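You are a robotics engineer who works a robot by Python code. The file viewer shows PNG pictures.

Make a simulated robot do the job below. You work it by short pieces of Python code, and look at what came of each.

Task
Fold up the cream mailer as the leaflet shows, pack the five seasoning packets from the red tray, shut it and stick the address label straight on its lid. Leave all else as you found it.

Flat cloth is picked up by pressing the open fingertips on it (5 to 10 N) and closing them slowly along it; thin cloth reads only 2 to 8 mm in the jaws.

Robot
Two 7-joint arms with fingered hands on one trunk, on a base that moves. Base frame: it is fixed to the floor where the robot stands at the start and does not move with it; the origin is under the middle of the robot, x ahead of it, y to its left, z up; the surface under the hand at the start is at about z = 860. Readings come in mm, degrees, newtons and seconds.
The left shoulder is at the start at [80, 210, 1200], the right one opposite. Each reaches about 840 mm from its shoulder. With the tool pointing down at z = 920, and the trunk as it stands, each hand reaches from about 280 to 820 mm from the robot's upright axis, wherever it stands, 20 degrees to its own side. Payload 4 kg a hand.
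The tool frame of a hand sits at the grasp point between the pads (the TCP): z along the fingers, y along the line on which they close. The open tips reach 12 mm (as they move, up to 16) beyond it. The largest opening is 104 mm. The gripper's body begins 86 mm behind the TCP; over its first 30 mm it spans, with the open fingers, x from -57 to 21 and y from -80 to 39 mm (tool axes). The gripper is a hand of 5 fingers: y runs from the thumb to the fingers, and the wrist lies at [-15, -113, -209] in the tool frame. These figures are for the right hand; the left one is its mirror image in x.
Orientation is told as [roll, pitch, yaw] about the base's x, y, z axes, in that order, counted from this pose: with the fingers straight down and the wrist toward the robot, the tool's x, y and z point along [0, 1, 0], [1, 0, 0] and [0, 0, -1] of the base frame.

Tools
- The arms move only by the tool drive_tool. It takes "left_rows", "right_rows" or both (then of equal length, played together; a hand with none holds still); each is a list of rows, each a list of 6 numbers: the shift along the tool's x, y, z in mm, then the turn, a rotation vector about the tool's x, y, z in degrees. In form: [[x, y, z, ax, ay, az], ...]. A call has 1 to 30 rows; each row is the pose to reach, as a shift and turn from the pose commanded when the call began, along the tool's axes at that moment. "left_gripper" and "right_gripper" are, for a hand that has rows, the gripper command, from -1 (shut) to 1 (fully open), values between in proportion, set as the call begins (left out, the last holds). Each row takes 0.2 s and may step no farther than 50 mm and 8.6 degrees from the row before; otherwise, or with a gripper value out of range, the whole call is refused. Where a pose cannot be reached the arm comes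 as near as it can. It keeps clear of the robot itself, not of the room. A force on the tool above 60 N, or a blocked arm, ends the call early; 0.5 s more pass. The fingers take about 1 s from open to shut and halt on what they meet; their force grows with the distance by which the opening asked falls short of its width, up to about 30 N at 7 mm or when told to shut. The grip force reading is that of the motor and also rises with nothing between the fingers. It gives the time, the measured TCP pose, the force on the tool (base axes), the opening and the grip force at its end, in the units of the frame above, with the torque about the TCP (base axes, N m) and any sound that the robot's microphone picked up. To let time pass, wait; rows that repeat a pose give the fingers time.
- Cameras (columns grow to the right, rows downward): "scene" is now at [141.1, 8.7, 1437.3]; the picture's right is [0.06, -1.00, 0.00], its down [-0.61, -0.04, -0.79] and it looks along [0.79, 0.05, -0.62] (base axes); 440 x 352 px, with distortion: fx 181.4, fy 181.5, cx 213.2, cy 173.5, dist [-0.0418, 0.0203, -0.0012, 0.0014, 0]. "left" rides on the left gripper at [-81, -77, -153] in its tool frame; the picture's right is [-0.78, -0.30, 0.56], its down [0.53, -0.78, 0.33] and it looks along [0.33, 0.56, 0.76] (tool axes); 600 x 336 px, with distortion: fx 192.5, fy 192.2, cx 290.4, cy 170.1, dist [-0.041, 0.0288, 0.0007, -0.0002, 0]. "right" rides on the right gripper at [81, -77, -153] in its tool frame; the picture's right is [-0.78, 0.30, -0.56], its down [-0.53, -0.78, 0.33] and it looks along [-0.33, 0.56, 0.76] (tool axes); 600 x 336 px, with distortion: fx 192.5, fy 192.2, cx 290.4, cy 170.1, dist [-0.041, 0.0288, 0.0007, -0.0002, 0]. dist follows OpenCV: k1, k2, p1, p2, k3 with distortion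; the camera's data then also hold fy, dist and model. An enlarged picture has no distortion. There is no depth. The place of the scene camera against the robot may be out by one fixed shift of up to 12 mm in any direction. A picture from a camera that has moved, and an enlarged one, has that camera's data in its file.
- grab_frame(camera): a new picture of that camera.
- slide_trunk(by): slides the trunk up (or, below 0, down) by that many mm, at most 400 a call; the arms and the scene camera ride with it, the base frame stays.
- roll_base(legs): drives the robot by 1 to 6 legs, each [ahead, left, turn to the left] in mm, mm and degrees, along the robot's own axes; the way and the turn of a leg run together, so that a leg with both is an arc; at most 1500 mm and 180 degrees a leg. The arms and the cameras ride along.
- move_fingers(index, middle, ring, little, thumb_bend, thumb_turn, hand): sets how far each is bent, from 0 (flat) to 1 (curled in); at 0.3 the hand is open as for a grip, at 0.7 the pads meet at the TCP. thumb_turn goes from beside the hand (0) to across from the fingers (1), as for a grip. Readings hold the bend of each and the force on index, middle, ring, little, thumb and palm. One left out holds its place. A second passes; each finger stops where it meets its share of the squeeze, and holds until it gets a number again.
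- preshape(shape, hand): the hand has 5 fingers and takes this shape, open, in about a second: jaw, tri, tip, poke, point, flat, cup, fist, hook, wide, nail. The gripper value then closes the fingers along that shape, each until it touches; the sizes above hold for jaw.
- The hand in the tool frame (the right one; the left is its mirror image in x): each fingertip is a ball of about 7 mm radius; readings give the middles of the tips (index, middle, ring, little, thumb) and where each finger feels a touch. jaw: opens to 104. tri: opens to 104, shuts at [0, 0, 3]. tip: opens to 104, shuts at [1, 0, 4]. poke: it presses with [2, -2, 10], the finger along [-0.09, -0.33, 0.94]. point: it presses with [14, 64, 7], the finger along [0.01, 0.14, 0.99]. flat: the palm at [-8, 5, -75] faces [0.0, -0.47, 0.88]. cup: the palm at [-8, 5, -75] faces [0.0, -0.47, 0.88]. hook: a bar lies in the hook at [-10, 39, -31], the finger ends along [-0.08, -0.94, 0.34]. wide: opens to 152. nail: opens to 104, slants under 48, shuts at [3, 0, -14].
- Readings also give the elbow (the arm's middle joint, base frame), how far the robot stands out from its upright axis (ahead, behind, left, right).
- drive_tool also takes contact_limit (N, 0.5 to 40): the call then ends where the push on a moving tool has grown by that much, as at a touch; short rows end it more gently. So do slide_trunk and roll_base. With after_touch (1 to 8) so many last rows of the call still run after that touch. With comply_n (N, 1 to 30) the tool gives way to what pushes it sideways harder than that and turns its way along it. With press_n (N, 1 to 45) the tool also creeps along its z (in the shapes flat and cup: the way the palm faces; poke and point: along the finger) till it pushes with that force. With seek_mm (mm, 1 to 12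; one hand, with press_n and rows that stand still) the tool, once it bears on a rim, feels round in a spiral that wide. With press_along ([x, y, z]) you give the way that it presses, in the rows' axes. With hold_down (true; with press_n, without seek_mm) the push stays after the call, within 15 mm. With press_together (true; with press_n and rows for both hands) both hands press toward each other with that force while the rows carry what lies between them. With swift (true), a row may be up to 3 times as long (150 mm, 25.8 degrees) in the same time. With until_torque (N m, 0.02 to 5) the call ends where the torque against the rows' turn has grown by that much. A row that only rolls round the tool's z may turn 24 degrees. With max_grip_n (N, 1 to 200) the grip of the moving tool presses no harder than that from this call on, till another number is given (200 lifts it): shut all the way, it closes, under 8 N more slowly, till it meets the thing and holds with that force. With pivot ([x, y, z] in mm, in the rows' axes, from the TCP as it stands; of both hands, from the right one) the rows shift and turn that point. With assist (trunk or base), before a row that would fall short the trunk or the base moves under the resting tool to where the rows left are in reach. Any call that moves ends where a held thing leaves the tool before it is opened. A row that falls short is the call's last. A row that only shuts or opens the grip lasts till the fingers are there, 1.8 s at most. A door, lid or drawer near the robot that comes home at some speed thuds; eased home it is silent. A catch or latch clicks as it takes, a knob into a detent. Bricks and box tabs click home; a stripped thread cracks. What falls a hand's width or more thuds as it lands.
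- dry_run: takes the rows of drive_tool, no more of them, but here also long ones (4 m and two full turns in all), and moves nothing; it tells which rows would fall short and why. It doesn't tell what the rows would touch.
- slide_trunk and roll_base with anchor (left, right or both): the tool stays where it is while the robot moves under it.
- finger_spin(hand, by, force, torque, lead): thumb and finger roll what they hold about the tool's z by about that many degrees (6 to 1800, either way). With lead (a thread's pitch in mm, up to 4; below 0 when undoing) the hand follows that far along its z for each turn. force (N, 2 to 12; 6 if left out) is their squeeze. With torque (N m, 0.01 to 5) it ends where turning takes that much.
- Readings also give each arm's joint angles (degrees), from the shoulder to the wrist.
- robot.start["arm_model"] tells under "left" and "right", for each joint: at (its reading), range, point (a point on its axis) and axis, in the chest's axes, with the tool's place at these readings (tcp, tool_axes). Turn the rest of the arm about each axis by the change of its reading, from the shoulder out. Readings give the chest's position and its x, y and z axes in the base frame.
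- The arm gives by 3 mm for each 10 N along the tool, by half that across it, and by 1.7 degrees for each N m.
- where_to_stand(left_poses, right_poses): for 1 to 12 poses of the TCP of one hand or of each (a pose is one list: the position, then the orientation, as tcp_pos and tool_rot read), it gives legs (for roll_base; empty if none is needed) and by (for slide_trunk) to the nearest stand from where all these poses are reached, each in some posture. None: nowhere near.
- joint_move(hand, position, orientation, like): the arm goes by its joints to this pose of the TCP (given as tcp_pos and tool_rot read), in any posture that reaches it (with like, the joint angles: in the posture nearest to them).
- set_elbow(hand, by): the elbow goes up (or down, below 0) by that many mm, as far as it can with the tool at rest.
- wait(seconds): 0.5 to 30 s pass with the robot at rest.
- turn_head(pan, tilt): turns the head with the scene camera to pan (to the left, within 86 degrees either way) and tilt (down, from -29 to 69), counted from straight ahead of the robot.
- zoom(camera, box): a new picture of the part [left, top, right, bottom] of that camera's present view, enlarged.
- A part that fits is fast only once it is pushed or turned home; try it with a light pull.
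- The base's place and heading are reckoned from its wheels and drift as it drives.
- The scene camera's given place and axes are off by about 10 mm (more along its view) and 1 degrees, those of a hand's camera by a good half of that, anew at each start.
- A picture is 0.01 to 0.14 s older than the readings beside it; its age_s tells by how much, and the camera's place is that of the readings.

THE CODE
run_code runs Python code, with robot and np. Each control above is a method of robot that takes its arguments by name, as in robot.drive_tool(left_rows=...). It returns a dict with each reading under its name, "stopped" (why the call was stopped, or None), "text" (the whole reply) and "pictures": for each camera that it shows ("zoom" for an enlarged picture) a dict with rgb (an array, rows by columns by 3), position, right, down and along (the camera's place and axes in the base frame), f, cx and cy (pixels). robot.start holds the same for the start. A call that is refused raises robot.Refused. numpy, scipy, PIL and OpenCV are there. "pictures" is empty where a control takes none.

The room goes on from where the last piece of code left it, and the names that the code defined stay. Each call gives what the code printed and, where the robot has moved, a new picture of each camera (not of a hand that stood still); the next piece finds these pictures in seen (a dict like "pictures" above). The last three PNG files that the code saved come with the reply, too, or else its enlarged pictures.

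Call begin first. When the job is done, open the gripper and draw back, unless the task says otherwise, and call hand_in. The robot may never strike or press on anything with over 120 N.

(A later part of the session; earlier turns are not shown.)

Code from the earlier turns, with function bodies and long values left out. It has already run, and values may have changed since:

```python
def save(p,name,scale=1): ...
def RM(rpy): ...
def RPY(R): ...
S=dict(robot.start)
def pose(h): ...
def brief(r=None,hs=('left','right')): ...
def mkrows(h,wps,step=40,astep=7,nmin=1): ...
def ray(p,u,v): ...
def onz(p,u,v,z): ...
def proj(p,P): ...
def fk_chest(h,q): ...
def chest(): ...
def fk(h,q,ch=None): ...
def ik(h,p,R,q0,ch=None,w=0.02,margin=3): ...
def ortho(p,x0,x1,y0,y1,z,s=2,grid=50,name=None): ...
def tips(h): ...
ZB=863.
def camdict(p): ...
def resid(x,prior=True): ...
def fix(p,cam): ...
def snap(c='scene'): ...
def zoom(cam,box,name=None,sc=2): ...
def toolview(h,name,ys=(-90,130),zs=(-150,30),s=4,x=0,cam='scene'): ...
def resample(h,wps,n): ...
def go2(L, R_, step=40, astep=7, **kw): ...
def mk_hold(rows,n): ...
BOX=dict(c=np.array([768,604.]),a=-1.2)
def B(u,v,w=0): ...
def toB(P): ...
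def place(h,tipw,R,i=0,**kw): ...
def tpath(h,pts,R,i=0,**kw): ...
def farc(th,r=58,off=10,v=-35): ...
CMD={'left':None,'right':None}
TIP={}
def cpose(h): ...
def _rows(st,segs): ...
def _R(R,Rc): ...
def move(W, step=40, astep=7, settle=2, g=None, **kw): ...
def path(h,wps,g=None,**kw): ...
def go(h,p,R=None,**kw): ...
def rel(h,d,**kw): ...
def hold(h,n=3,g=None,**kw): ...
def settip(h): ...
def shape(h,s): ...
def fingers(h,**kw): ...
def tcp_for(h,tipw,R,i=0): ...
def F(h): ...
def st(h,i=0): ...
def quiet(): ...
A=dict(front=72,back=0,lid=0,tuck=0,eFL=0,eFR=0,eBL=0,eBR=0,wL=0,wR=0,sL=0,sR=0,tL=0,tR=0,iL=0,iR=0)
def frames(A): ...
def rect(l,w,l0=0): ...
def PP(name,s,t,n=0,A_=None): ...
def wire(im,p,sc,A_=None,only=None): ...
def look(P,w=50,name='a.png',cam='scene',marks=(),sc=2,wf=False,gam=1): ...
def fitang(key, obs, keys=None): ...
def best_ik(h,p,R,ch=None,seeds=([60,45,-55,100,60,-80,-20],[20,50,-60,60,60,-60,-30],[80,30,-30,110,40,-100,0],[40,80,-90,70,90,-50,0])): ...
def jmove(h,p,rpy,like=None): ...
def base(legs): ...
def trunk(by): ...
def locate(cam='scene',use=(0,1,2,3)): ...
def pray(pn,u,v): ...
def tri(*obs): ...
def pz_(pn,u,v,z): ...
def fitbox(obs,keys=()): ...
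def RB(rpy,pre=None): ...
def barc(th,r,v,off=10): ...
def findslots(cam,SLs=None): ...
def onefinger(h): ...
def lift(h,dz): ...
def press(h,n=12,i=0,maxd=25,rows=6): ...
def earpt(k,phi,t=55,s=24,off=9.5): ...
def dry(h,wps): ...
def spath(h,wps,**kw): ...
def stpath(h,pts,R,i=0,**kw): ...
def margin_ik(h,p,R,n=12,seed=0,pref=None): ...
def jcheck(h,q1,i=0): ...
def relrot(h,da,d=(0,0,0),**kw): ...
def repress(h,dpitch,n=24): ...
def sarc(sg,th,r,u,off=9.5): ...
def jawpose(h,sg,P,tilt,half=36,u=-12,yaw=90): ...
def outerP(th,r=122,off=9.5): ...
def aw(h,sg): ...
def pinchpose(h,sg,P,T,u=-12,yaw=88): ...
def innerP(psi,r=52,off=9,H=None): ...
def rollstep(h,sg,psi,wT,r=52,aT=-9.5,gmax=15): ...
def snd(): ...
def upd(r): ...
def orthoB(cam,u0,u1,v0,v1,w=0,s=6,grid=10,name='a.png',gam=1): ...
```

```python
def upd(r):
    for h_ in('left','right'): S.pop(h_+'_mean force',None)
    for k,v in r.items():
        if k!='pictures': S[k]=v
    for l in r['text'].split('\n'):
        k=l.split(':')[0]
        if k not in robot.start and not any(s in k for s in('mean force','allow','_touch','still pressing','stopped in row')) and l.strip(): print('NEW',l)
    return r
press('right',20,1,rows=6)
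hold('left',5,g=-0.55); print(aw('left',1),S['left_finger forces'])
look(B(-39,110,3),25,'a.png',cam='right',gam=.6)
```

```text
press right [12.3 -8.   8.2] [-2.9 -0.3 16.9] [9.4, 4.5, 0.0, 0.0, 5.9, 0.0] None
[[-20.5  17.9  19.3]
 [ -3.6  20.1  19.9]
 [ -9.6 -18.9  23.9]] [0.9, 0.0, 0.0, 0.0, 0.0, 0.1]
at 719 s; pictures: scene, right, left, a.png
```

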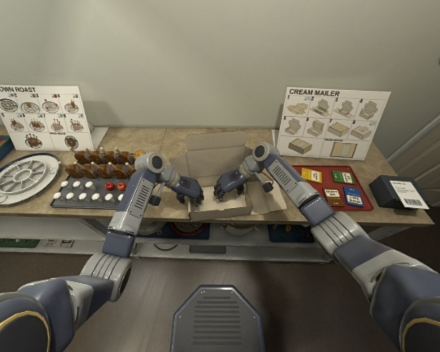

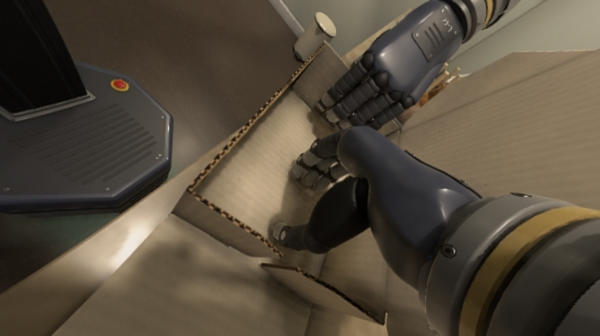

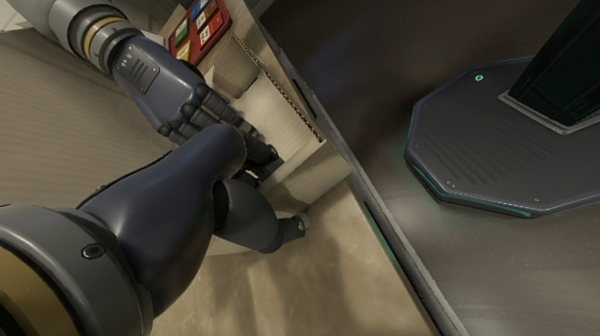

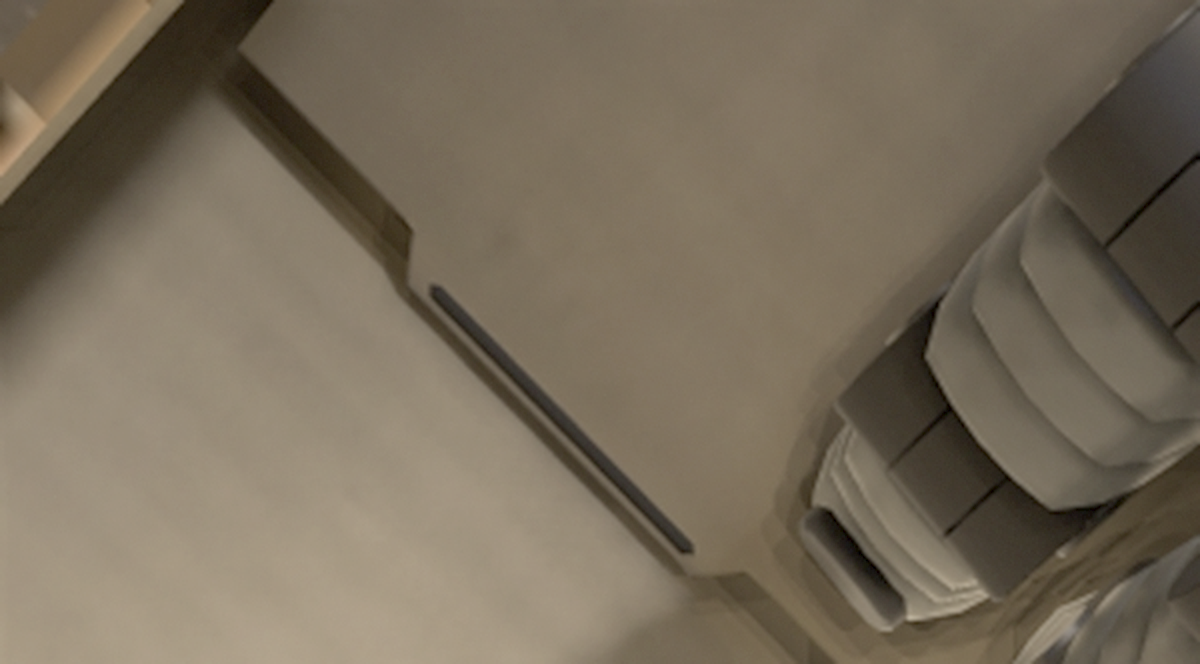

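```python
p,R=cpose('left'); go('left',B(-8,112.5,26),RB([0,0,-88]),step=4); hold('left',6,g=-1,max_grip_n=6); print(aw('left',1),S['left_finger forces'],F('left'))
lift('right',110)
W=[(B(-70,-20,150),RB([0,-10,50])),(B(-135,40,110),RB([0,-30,15])),(B(-135,55,50),RB([0,-35,10]))]
spath('right',W,step=25); print(toB(snap('right')['position']),S['right_joint angles'])
look(B(-76,112,66),22,'a.png',cam='right',gam=.6,wf=['sL','tL','iL']); look(B(-76,112,40),60,'b.png',cam='right',gam=.6)
```

```text
[[-13.1  12.7  21.6]
 [  4.1  16.9  21.9]
 [ -8.4  -8.3  22.9]] [1.1, 0.1, 0.0, 0.2, 3.8, 0.0] [0.1 1.  0. ]
OFF right [ -1.3   0.9 -10. ] [-0.6  0.   0.1] [-0.3, -1.1, 0.2] []
[-309.4  107.5  129.7] [22.8, -43.8, -40.2, 102.2, 8.1, 4.2, -35.8]
at 730 s; pictures: scene, right, left, a.png, b.png
```

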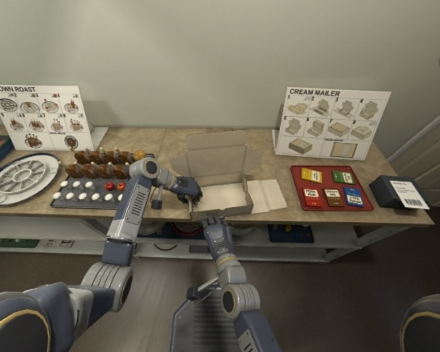

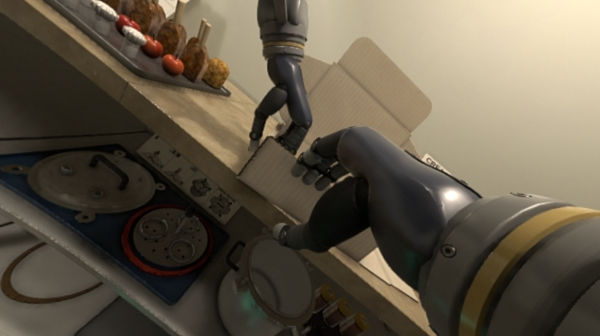

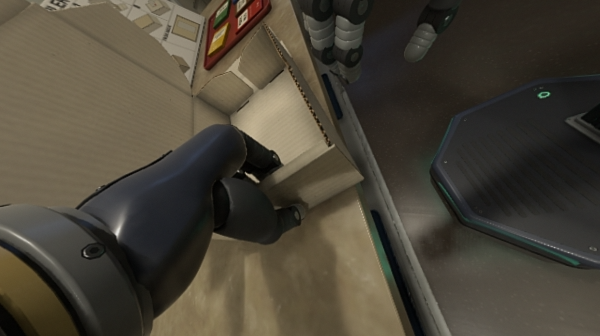

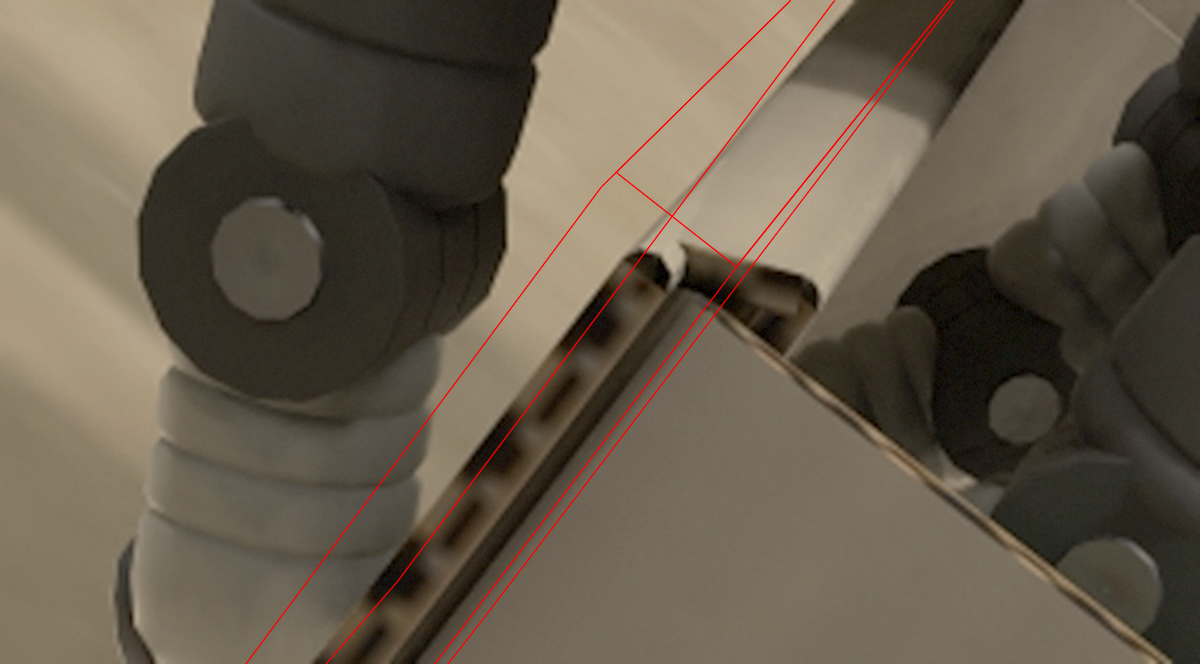

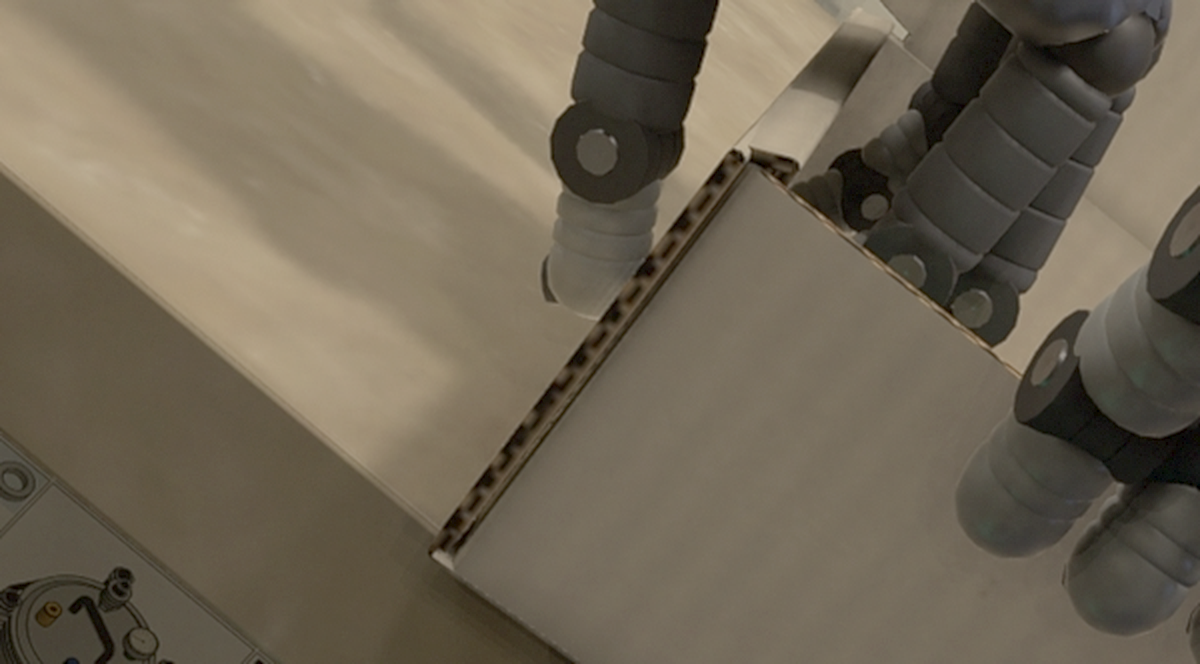

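```python
spath('right',[(B(-135,30,130),RB([0,-25,20])),(B(-70,-60,190),RB([0,-5,60]))],step=25)
onefinger('right'); upd(robot.wait(seconds=1)); settip('right'); print(TIP['right'][0],S['right_joint angles'])
look([680,600,900],75,'a.png',sc=2.5,wf=True)
```

```text
right [ 8.3 54.3  4.6] [0.33, 0.93, 0.95, 0.96, 1.0, 1.0]
[ 9.  66.9 -0.8] [30.1, 27.1, -38.2, 109.3, 51.8, -97.3, -36.0]
at 739 s; pictures: scene, right, a.png
```

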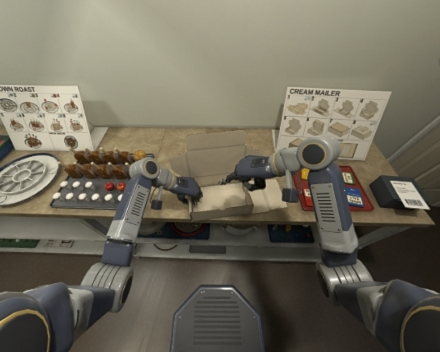

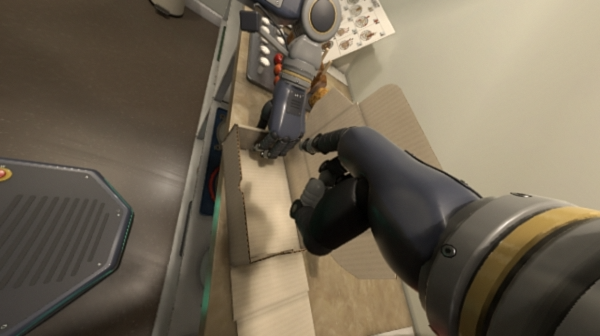

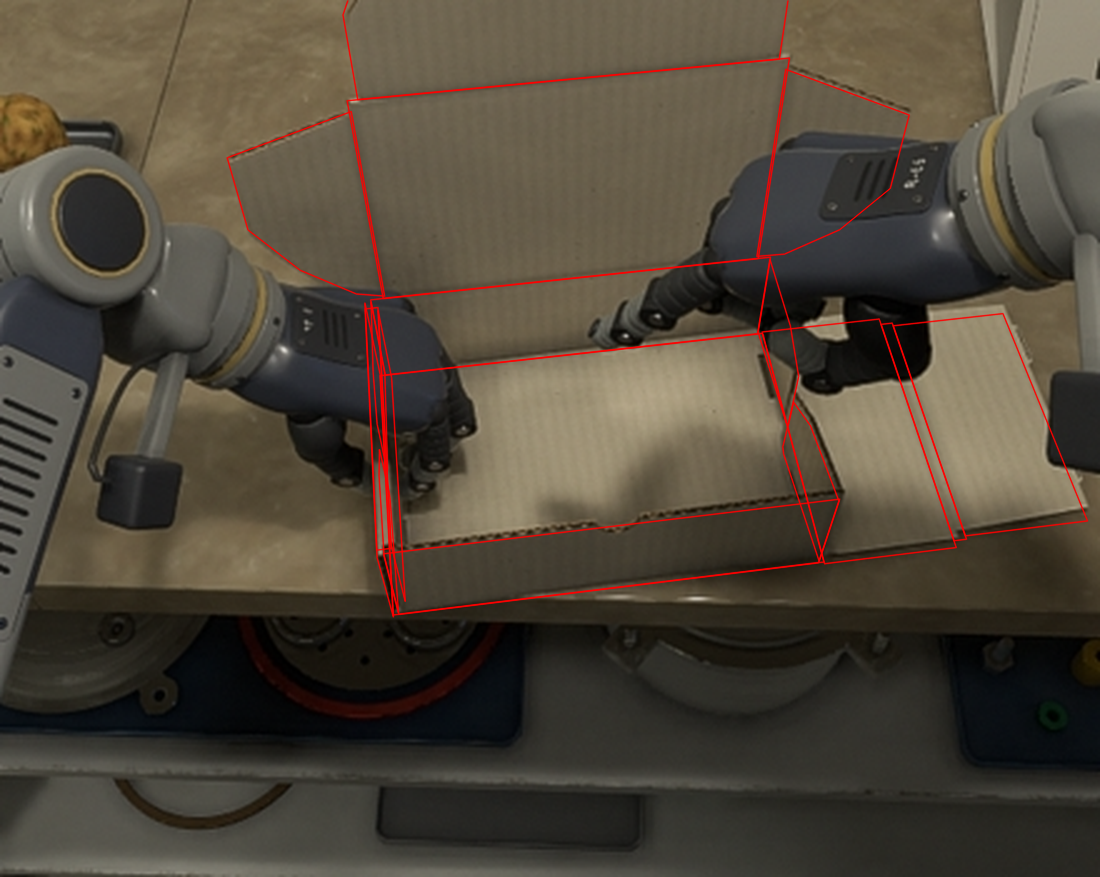

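```python
fitbox([('a','lid',147,106,349,101),('a','lid',147,-106,790,58),('a','front',71,-113,842,492),('a','front',0,116,393,613),('a','iR',69,-70,1087,508),('a','sR',0,-76,826,555)],['back','front'])
upd(robot.wait(seconds=2)); settip('right'); print(TIP['right'][0],S['right_bend'])
hold('left',4,g=-1,max_grip_n=12); print(aw('left',1),S['left_finger forces'])
RR=RB([0,4,94])
stpath('right',[B(-42,60,110),B(-42,85,25),B(-42,96,14)],RR,0,step=15); st('right'); print(S['right_joint angles'])
rel('right',B(0,10,0)-B(0,0,0),step=2,contact_limit=2,settle=0); st('right')
press('right',10,0,maxd=14); print(toB(tips('right')))
look(B(-20,105,20),60,'b.png',cam='right',gam=.6)
```

```text
BOX [685.8 577.7] 8.45 {'back': 86.8, 'front': 90.0} res [-2.1  2.  -1.1 -1.6 -0.7  0.2  3.3 -3.   0.7  2.   0.5  0.6]
[ 11.5  91.6 -18. ] [0.04, 0.93, 0.95, 0.96, 1.0, 1.0]
[[-16.1  13.3  20.8]
 [  2.   13.4  20.6]
 [ -9.1  -7.   21.3]] [7.2, 1.1, 0.3, 1.4, 10.1, 0.1]
right tip [-43.5  99.3  19.2] F [ 0.3 -0.5 -0.1] ff [1.8, 0.0, 0.0, 0.0, 0.0, 0.0]
[11.7, 36.2, -47.7, 62.6, 57.4, -79.8, -76.0]
right tip [-44.1 103.5  23.6] F [ 0.8 -3.2 -0.7] ff [2.7, 0.0, 0.0, 0.1, 0.1, 0.0]
press right [-45.6 103.7   3.8] [ 0.4 -0.9  2.3] [8.5, 0.0, 0.0, 0.1, 0.0, 0.1] None
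[[-45.6 103.7   3.8]
 [-15.5   4.   29.9]
 [  0.    3.9  37.8]
 [ 11.8   3.4  43.2]
 [-32.1   3.7  23.5]]
at 751 s; pictures: scene, right, b.png
```

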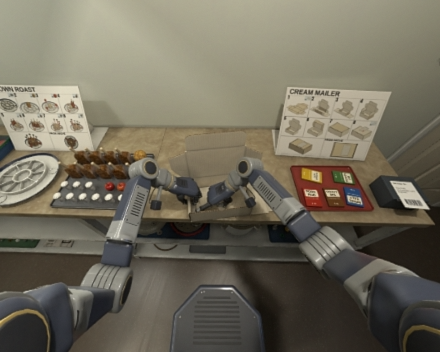

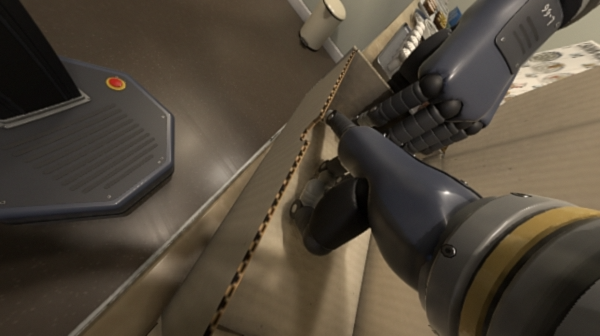

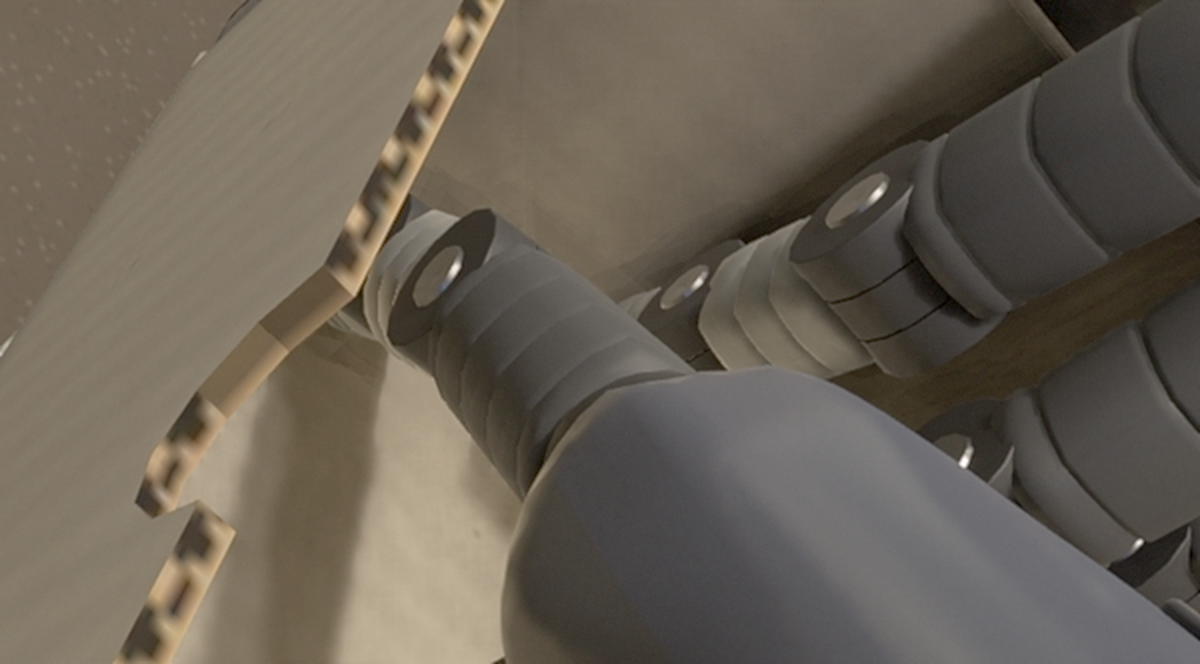

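```python
import inspect
upd(robot.wait(seconds=.5)); brief()
for h in('left','right'): print(h,toB(tips(h)).round(1),F(h),S[h+'_finger forces'],S[h+'_bend'])
look(B(0,60,40),70,'a.png',wf=False)
look(B(0,110,40),130,'l.png',cam='left',sc=1.5)
look(B(0,110,40),130,'r.png',cam='right',sc=1.5)
print(A)
```

```text
t 751.2 stopped None
  left [659.7, 691.9, 888.5] [0.0, 0.3, -80.3] F [0.7, 1.5, 0.1] w 4.7 ff [5.4, 0.2, 0.6, 2.9, 10.8, 0.1] J [21.4, 22.4, -28.4, 78.5, 45.7, -87.2, -72.3]
  right [659.3, 579.7, 845.0] [0.0, 2.4, 103.1] F [-1.9, -0.6, 7.7] w 87.0 ff [8.2, 0.1, 0.0, 0.0, 0.0, 0.1] J [10.8, 35.4, -46.7, 58.5, 59.2, -77.2, -80.4]
left [[-15.9 107.3  20.9]
 [  2.2 105.7  22.2]
 [ 18.3 106.   25.4]
 [ 33.3 107.4  37.2]
 [ -9.5 126.6  22.4]] [ 1.3  1.5 -0. ] [5.4, 0.2, 0.6, 2.9, 10.8, 0.1] [0.68, 0.67, 0.67, 0.69, 0.69, 1.0]
right [[-44.7 103.3   3.7]
 [-16.    4.1  29.8]
 [ -0.5   4.   37.7]
 [ 11.3   3.5  43.2]
 [-32.5   3.8  23.4]] [-2.8 -1.   8.2] [8.2, 0.1, 0.0, 0.0, 0.0, 0.1] [0.0, 0.93, 0.95, 0.96, 1.0, 1.0]
{'front': 90.0, 'back': 86.8, 'lid': 0, 'tuck': 0, 'eFL': 89, 'eFR': 93, 'eBL': 89, 'eBR': 89, 'wL': -1.0, 'wR': 15, 'sL': 90, 'sR': 0, 'tL': 90, 'tR': 0, 'iL': 90, 'iR': 0}
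at 751 s; pictures: scene, a.png, l.png, r.png
```

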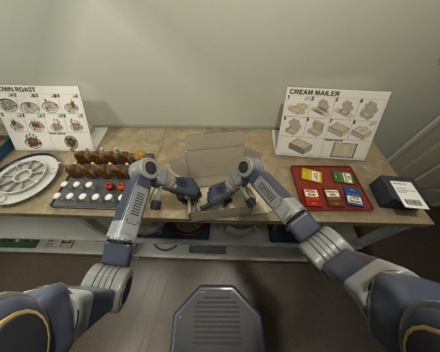

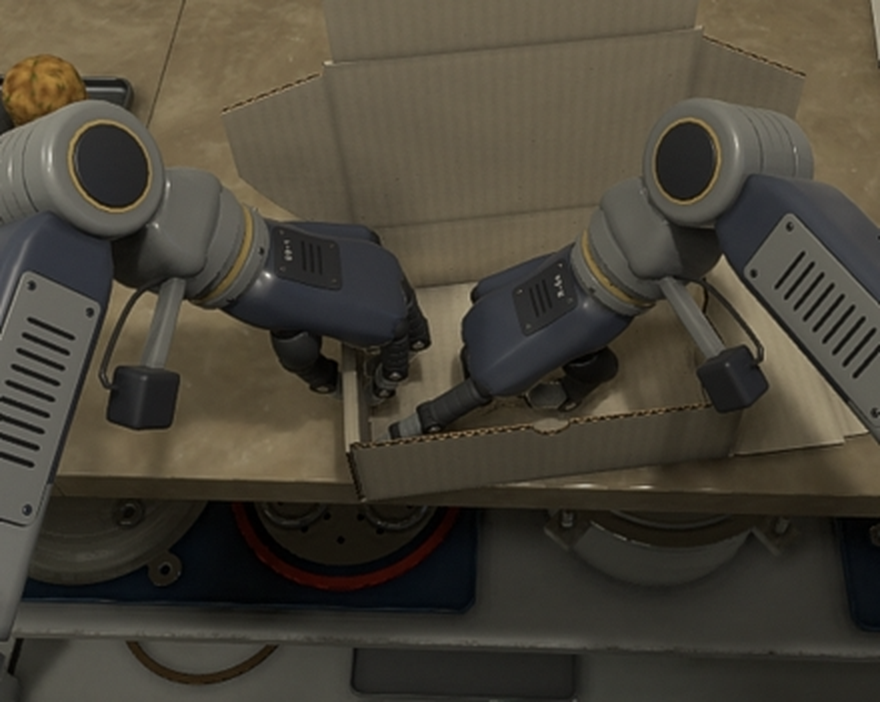

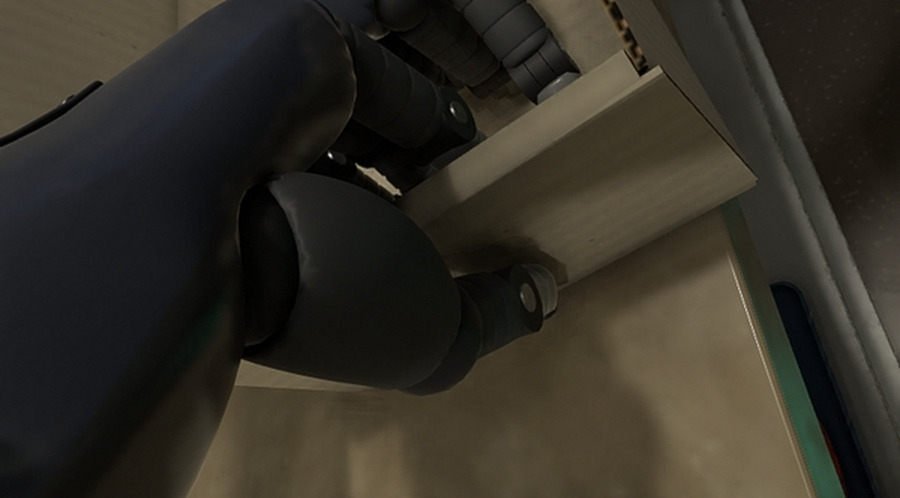

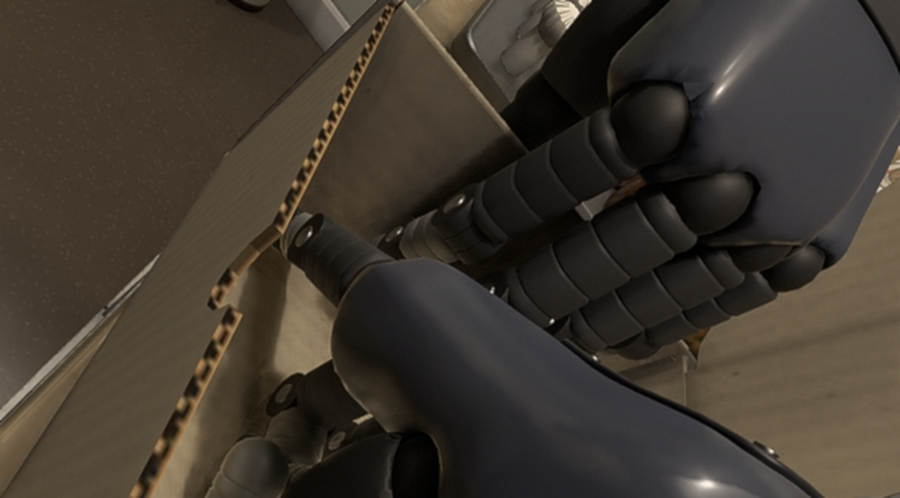

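```python
h='left'
hold(h,6,g=-0.3)
print(toB(tips(h)).round(1),F(h),S[h+'_finger forces'])
print('R',toB(tips('right'))[0],F('right'),S['right_finger forces'])
rel(h,[0,0,85],step=12)
print('R',toB(tips('right'))[0],F('right'),S['right_finger forces'])
look(B(0,100,40),45,'a.png',wf=False)
look(B(0,110,40),100,'l.png',cam='left',sc=1.5)
look(B(0,110,40),110,'r.png',cam='right',sc=1.5)
```

```text
[[-15.   91.3  21.7]
 [  2.7  91.5  22.6]
 [ 18.3  91.3  25.6]
 [ 32.8  90.9  37.9]
 [ -9.8 142.   22.4]] [ 0.   0.1 -0. ] [0.1, 0.1, 0.0, 0.1, 0.0, 0.0]
R [-44.5 102.7   3.8] [-1.6  0.7  9.8] [9.4, 0.0, 0.0, 0.0, 0.0, 0.0]
R [-44.6 102.7   4.5] [-1.4 -0.2 10.5] [11.5, 0.0, 0.0, 0.0, 0.1, 0.0]
at 756 s; pictures: scene, left, a.png, l.png, r.png
```

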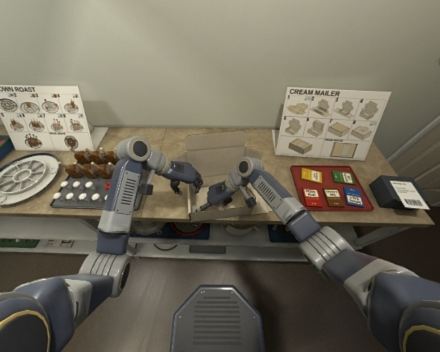

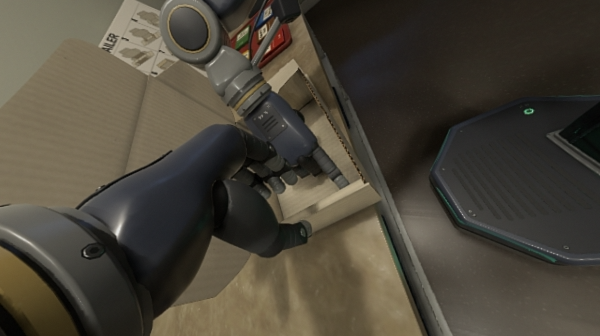

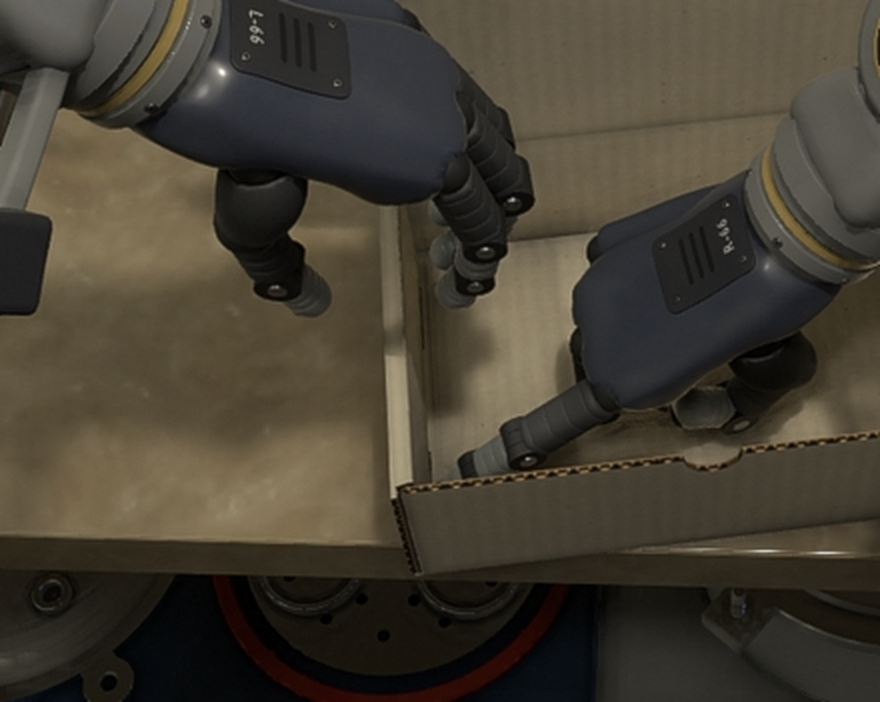

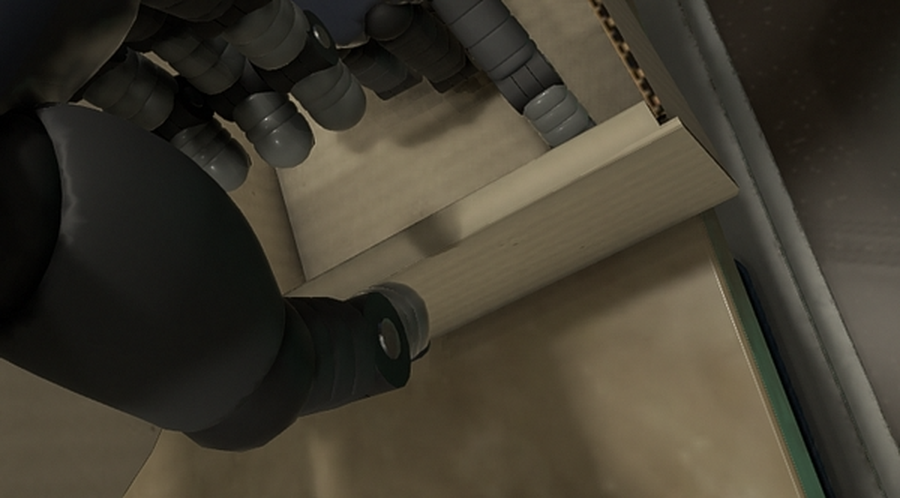

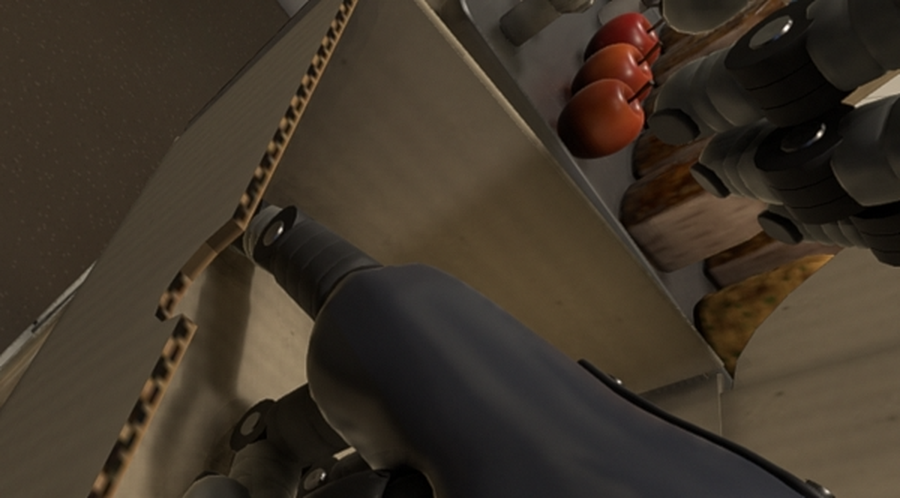

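```python
p=look(B(10,112,20),18,'a.png',sc=2,gam=.7)
p2=look(B(-60,113,60),16,'b.png',sc=2,gam=.7)
p3=look(B(-60,113,70),30,'l.png',cam='left',sc=1.5,gam=.7)
print(toB(p['position']))
```

```text
[-355.8   66.2  658.7]
at 756 s; pictures: a.png, b.png, l.png
```

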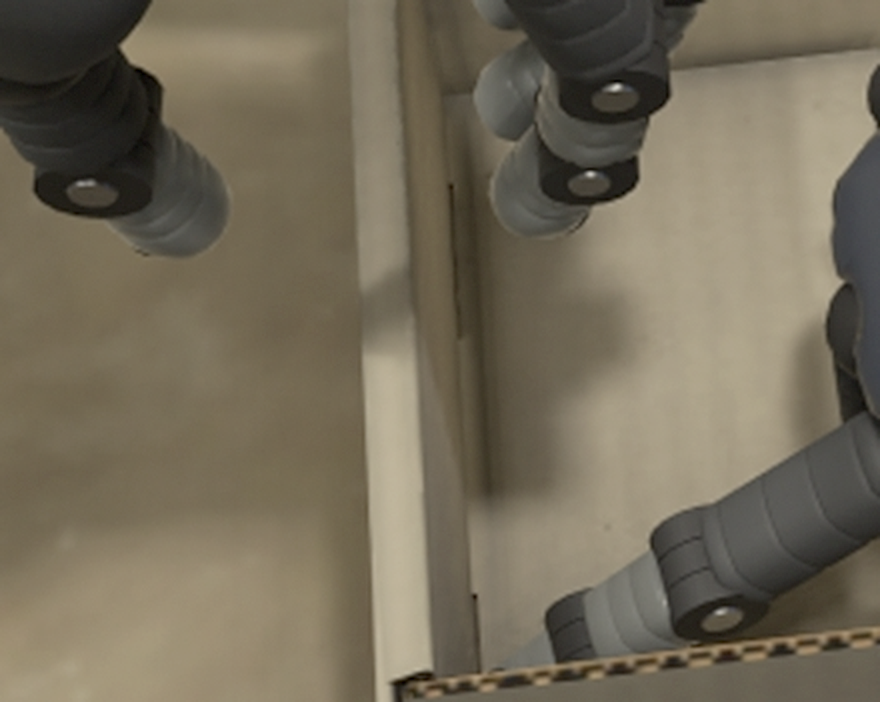

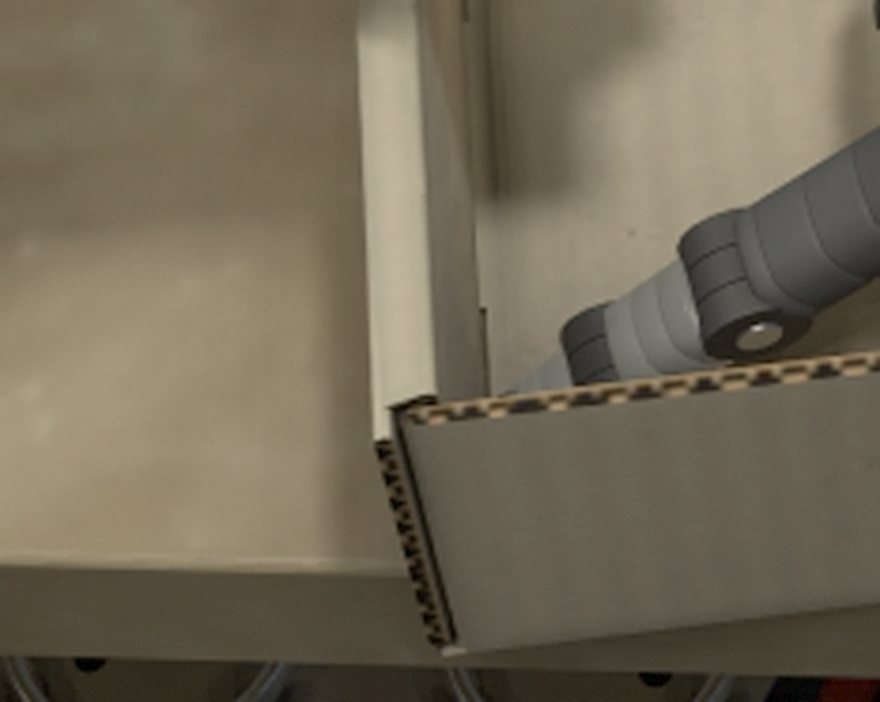

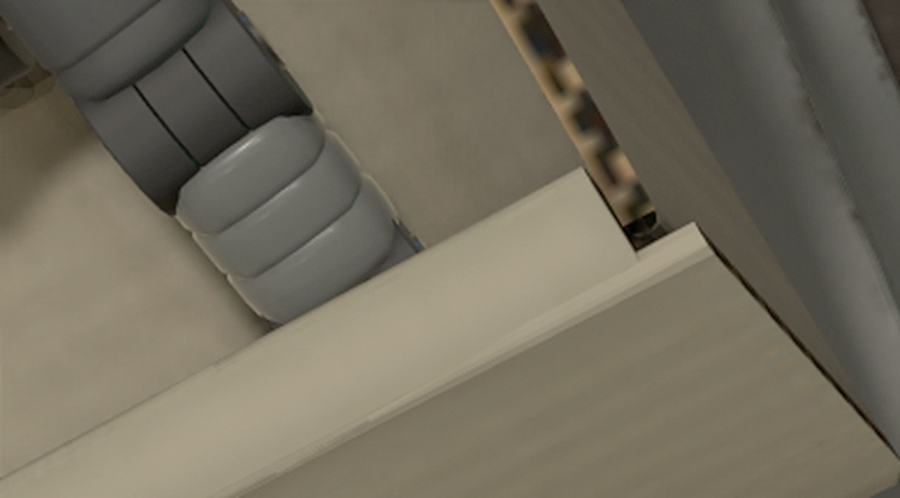

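```python
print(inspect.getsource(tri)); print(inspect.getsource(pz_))
for a,b in [((437,395),(583,168)),((388,407),(637,258)),((375,440),(712,250)),((388,440),(695,222))]:
    r=tri((p2,*a),(p3,*b)); print(r, toB(r[0] if isinstance(r,tuple) else r))
for q in [(452,185),(461,338),(475,595),(445,95),(870,50)]:
    print(q,toB(pz_(p,*q,ZB)))
```

```text
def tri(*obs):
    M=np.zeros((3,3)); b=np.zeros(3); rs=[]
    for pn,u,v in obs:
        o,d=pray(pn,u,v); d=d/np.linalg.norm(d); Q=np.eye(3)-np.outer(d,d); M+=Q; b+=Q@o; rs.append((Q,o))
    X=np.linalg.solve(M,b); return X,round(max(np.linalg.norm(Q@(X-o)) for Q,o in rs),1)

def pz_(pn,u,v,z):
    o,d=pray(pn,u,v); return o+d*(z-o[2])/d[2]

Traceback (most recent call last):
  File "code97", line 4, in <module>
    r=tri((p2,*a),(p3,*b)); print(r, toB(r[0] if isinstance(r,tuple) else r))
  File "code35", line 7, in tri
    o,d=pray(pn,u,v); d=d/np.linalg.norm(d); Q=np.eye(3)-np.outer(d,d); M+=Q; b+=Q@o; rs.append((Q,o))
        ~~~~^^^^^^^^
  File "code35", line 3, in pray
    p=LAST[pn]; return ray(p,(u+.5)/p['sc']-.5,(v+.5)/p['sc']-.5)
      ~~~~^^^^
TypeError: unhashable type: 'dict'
at 756 s; pictures: none, as the robot has not moved
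```

```python
for a,b in [((437,395),(583,168)),((388,407),(637,258)),((375,440),(712,250)),((388,440),(695,222))]:
    r=tri(('b',*a),('l',*b)); print(r[1], toB(r[0]))
for q in [(452,185),(461,338),(475,595),(445,95),(870,50)]:
    print(q,toB(pz_('a',*q,ZB)))
for q in [(353,100),(402,100),(362,400),(418,400),(372,650),(430,650)]:
    print(q,toB(pz_('a',*q,ZB+74)))
```

```text
0.4 [-70.9 112.9  69.8]
0.3 [-70.7 119.5  67.6]
0.3 [-75.1 121.5  67.5]
0.6 [-75.3 119.6  68. ]
(452, 185) [ 54.3 109.7   0. ]
(461, 338) [ 23.7 110.1   0. ]
(475, 595) [-24.7 111.    0. ]
(445, 95) [ 73.1 109.7   0. ]
(870, 50) [71.8 33.8  0. ]
(353, 100) [ 26.1 119.3  74. ]
(402, 100) [ 25.  111.6  74. ]
(362, 400) [-27.5 120.6  74. ]
(418, 400) [-28.6 112.3  74. ]
(372, 650) [-68.4 121.3  74. ]
(430, 650) [-69.6 113.   74. ]
at 756 s; pictures: none, as the robot has not moved
```

```python
a=np.radians(BOX['a']); BOX['c']=np.array(BOX['c'],float)+2*np.array([-np.sin(a),np.cos(a)])
h='left'
hold(h,8,g=-1,max_grip_n=200); settip(h); print(TIP[h],S[h+'_finger forces'])
R=RB([0,-8,-90])
mid=(TIP[h][0]+TIP[h][1])/2
stpath(h,[B(-2,110.3,92)],R,i=mid,step=10)
print(toB(tips(h)).round(1))
rel(h,[0,0,-20],step=2,contact_limit=2,settle=0)
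print(toB(tips(h)).round(1),F(h),S[h+'_finger forces'],S[h+'_touch'] if h+'_touch' in S else '')
look(B(-10,112,70),25,'a.png',sc=1.5,gam=.7)
look(B(-20,113,70),50,'l.png',cam='left',sc=1.5,gam=.7)
look(B(0,110,70),60,'r.png',cam='right',sc=1.5,gam=.7)
```

```text
[[ -6.6   0.9   3.4]
 [ 12.4   4.3   3.3]
 [ 27.3   3.9  -0.5]
 [ 41.5   6.3 -11.7]
 [  1.9   3.6  -0.8]] [0.0, 0.1, 0.0, 0.0, 0.0, 0.0]
[[ -8.6 111.3  93.4]
 [ 10.3 107.9  94. ]
 [ 25.2 108.8  97.8]
 [ 39.4 107.9 109.2]
 [ -0.2 109.1  98. ]]
[[ -9.9 110.7  77.7]
 [  7.9 106.8  78.5]
 [ 22.8 107.7  82.3]
 [ 36.9 106.8  93.7]
 [ -2.6 108.1  82.5]] [-0.9  0.1  1.4] [0.0, 0.0, 0.0, 0.0, 0.0, 0.0] [[-6.9, 3.6, 4.6], None, [26.5, 4.8, -0.5], [43.3, 5.8, -11.7], [-1.4, -5.2, 2.6]]
at 763 s; pictures: scene, left, a.png, l.png, r.png
```

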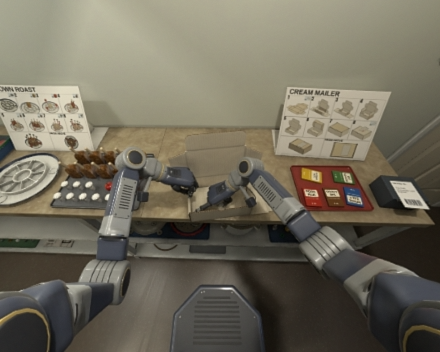

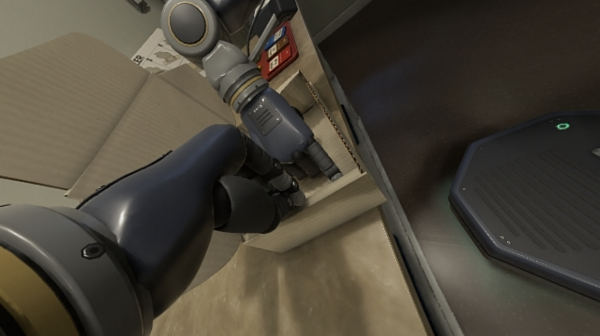

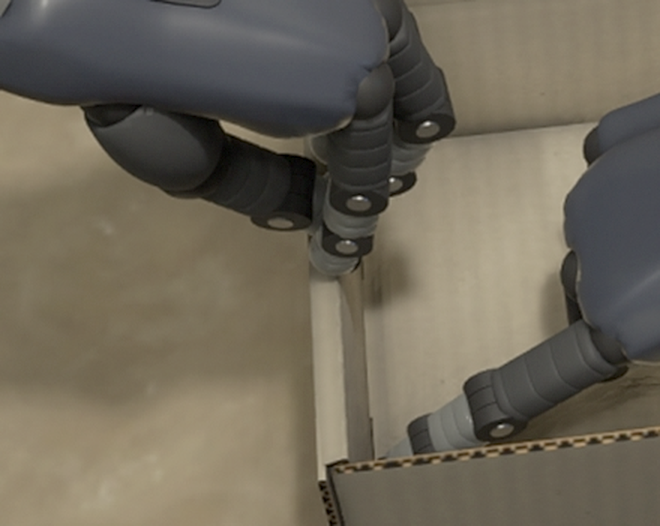

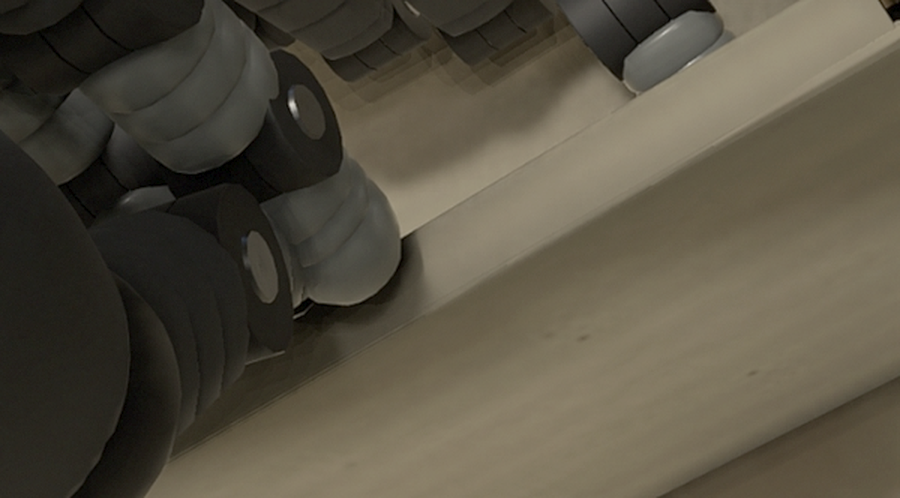

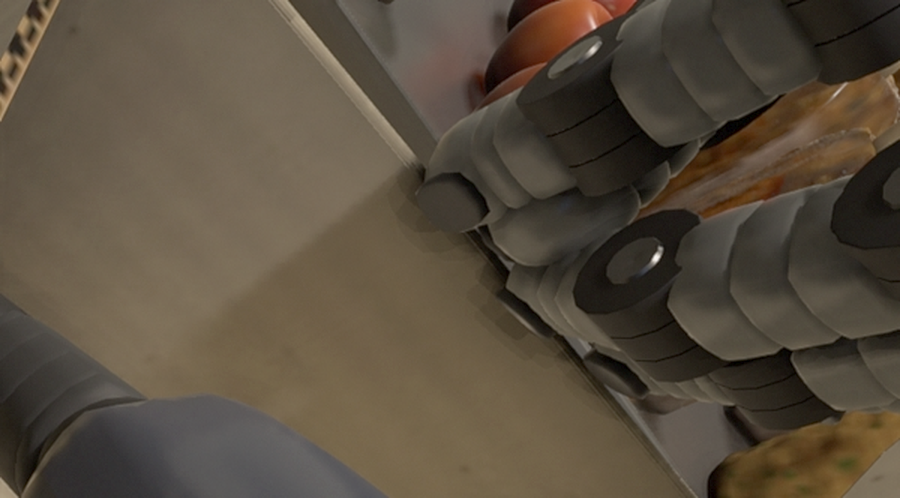

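```python
h='left'
rel(h,[0,15,35],step=10)
hold(h,5,g=-0.3)
shape(h,'fist'); upd(robot.wait(seconds=1)); settip(h)
print(TIP[h],S[h+'_bend'],toB(pose(h)[0]))
look(pose(h)[0]+[0,0,30],35,'a.png',sc=1.5,gam=.7,marks=[pose(h)[0]]+list(tips(h)))
look(pose(h)[0]+[0,0,30],90,'r.png',cam='right',sc=1.5,gam=.7,marks=[pose(h)[0]]+list(tips(h)))
look(pose(h)[0]+[0,0,30],90,'l.png',cam='left',sc=1.5,gam=.7,marks=[pose(h)[0]]+list(tips(h)))
```

```text
[[ -4.4  -5.8 -57.1]
 [  8.6  -6.7 -57.4]
 [ 25.4 -10.3 -63.3]
 [ 37.5 -10.  -67.1]
 [-20.2  18.8 -18.7]] [1.0, 1.0, 1.0, 1.0, 0.85, 0.84] [ -3.8 127.  118.8]
at 770 s; pictures: scene, left, a.png, r.png, l.png
```

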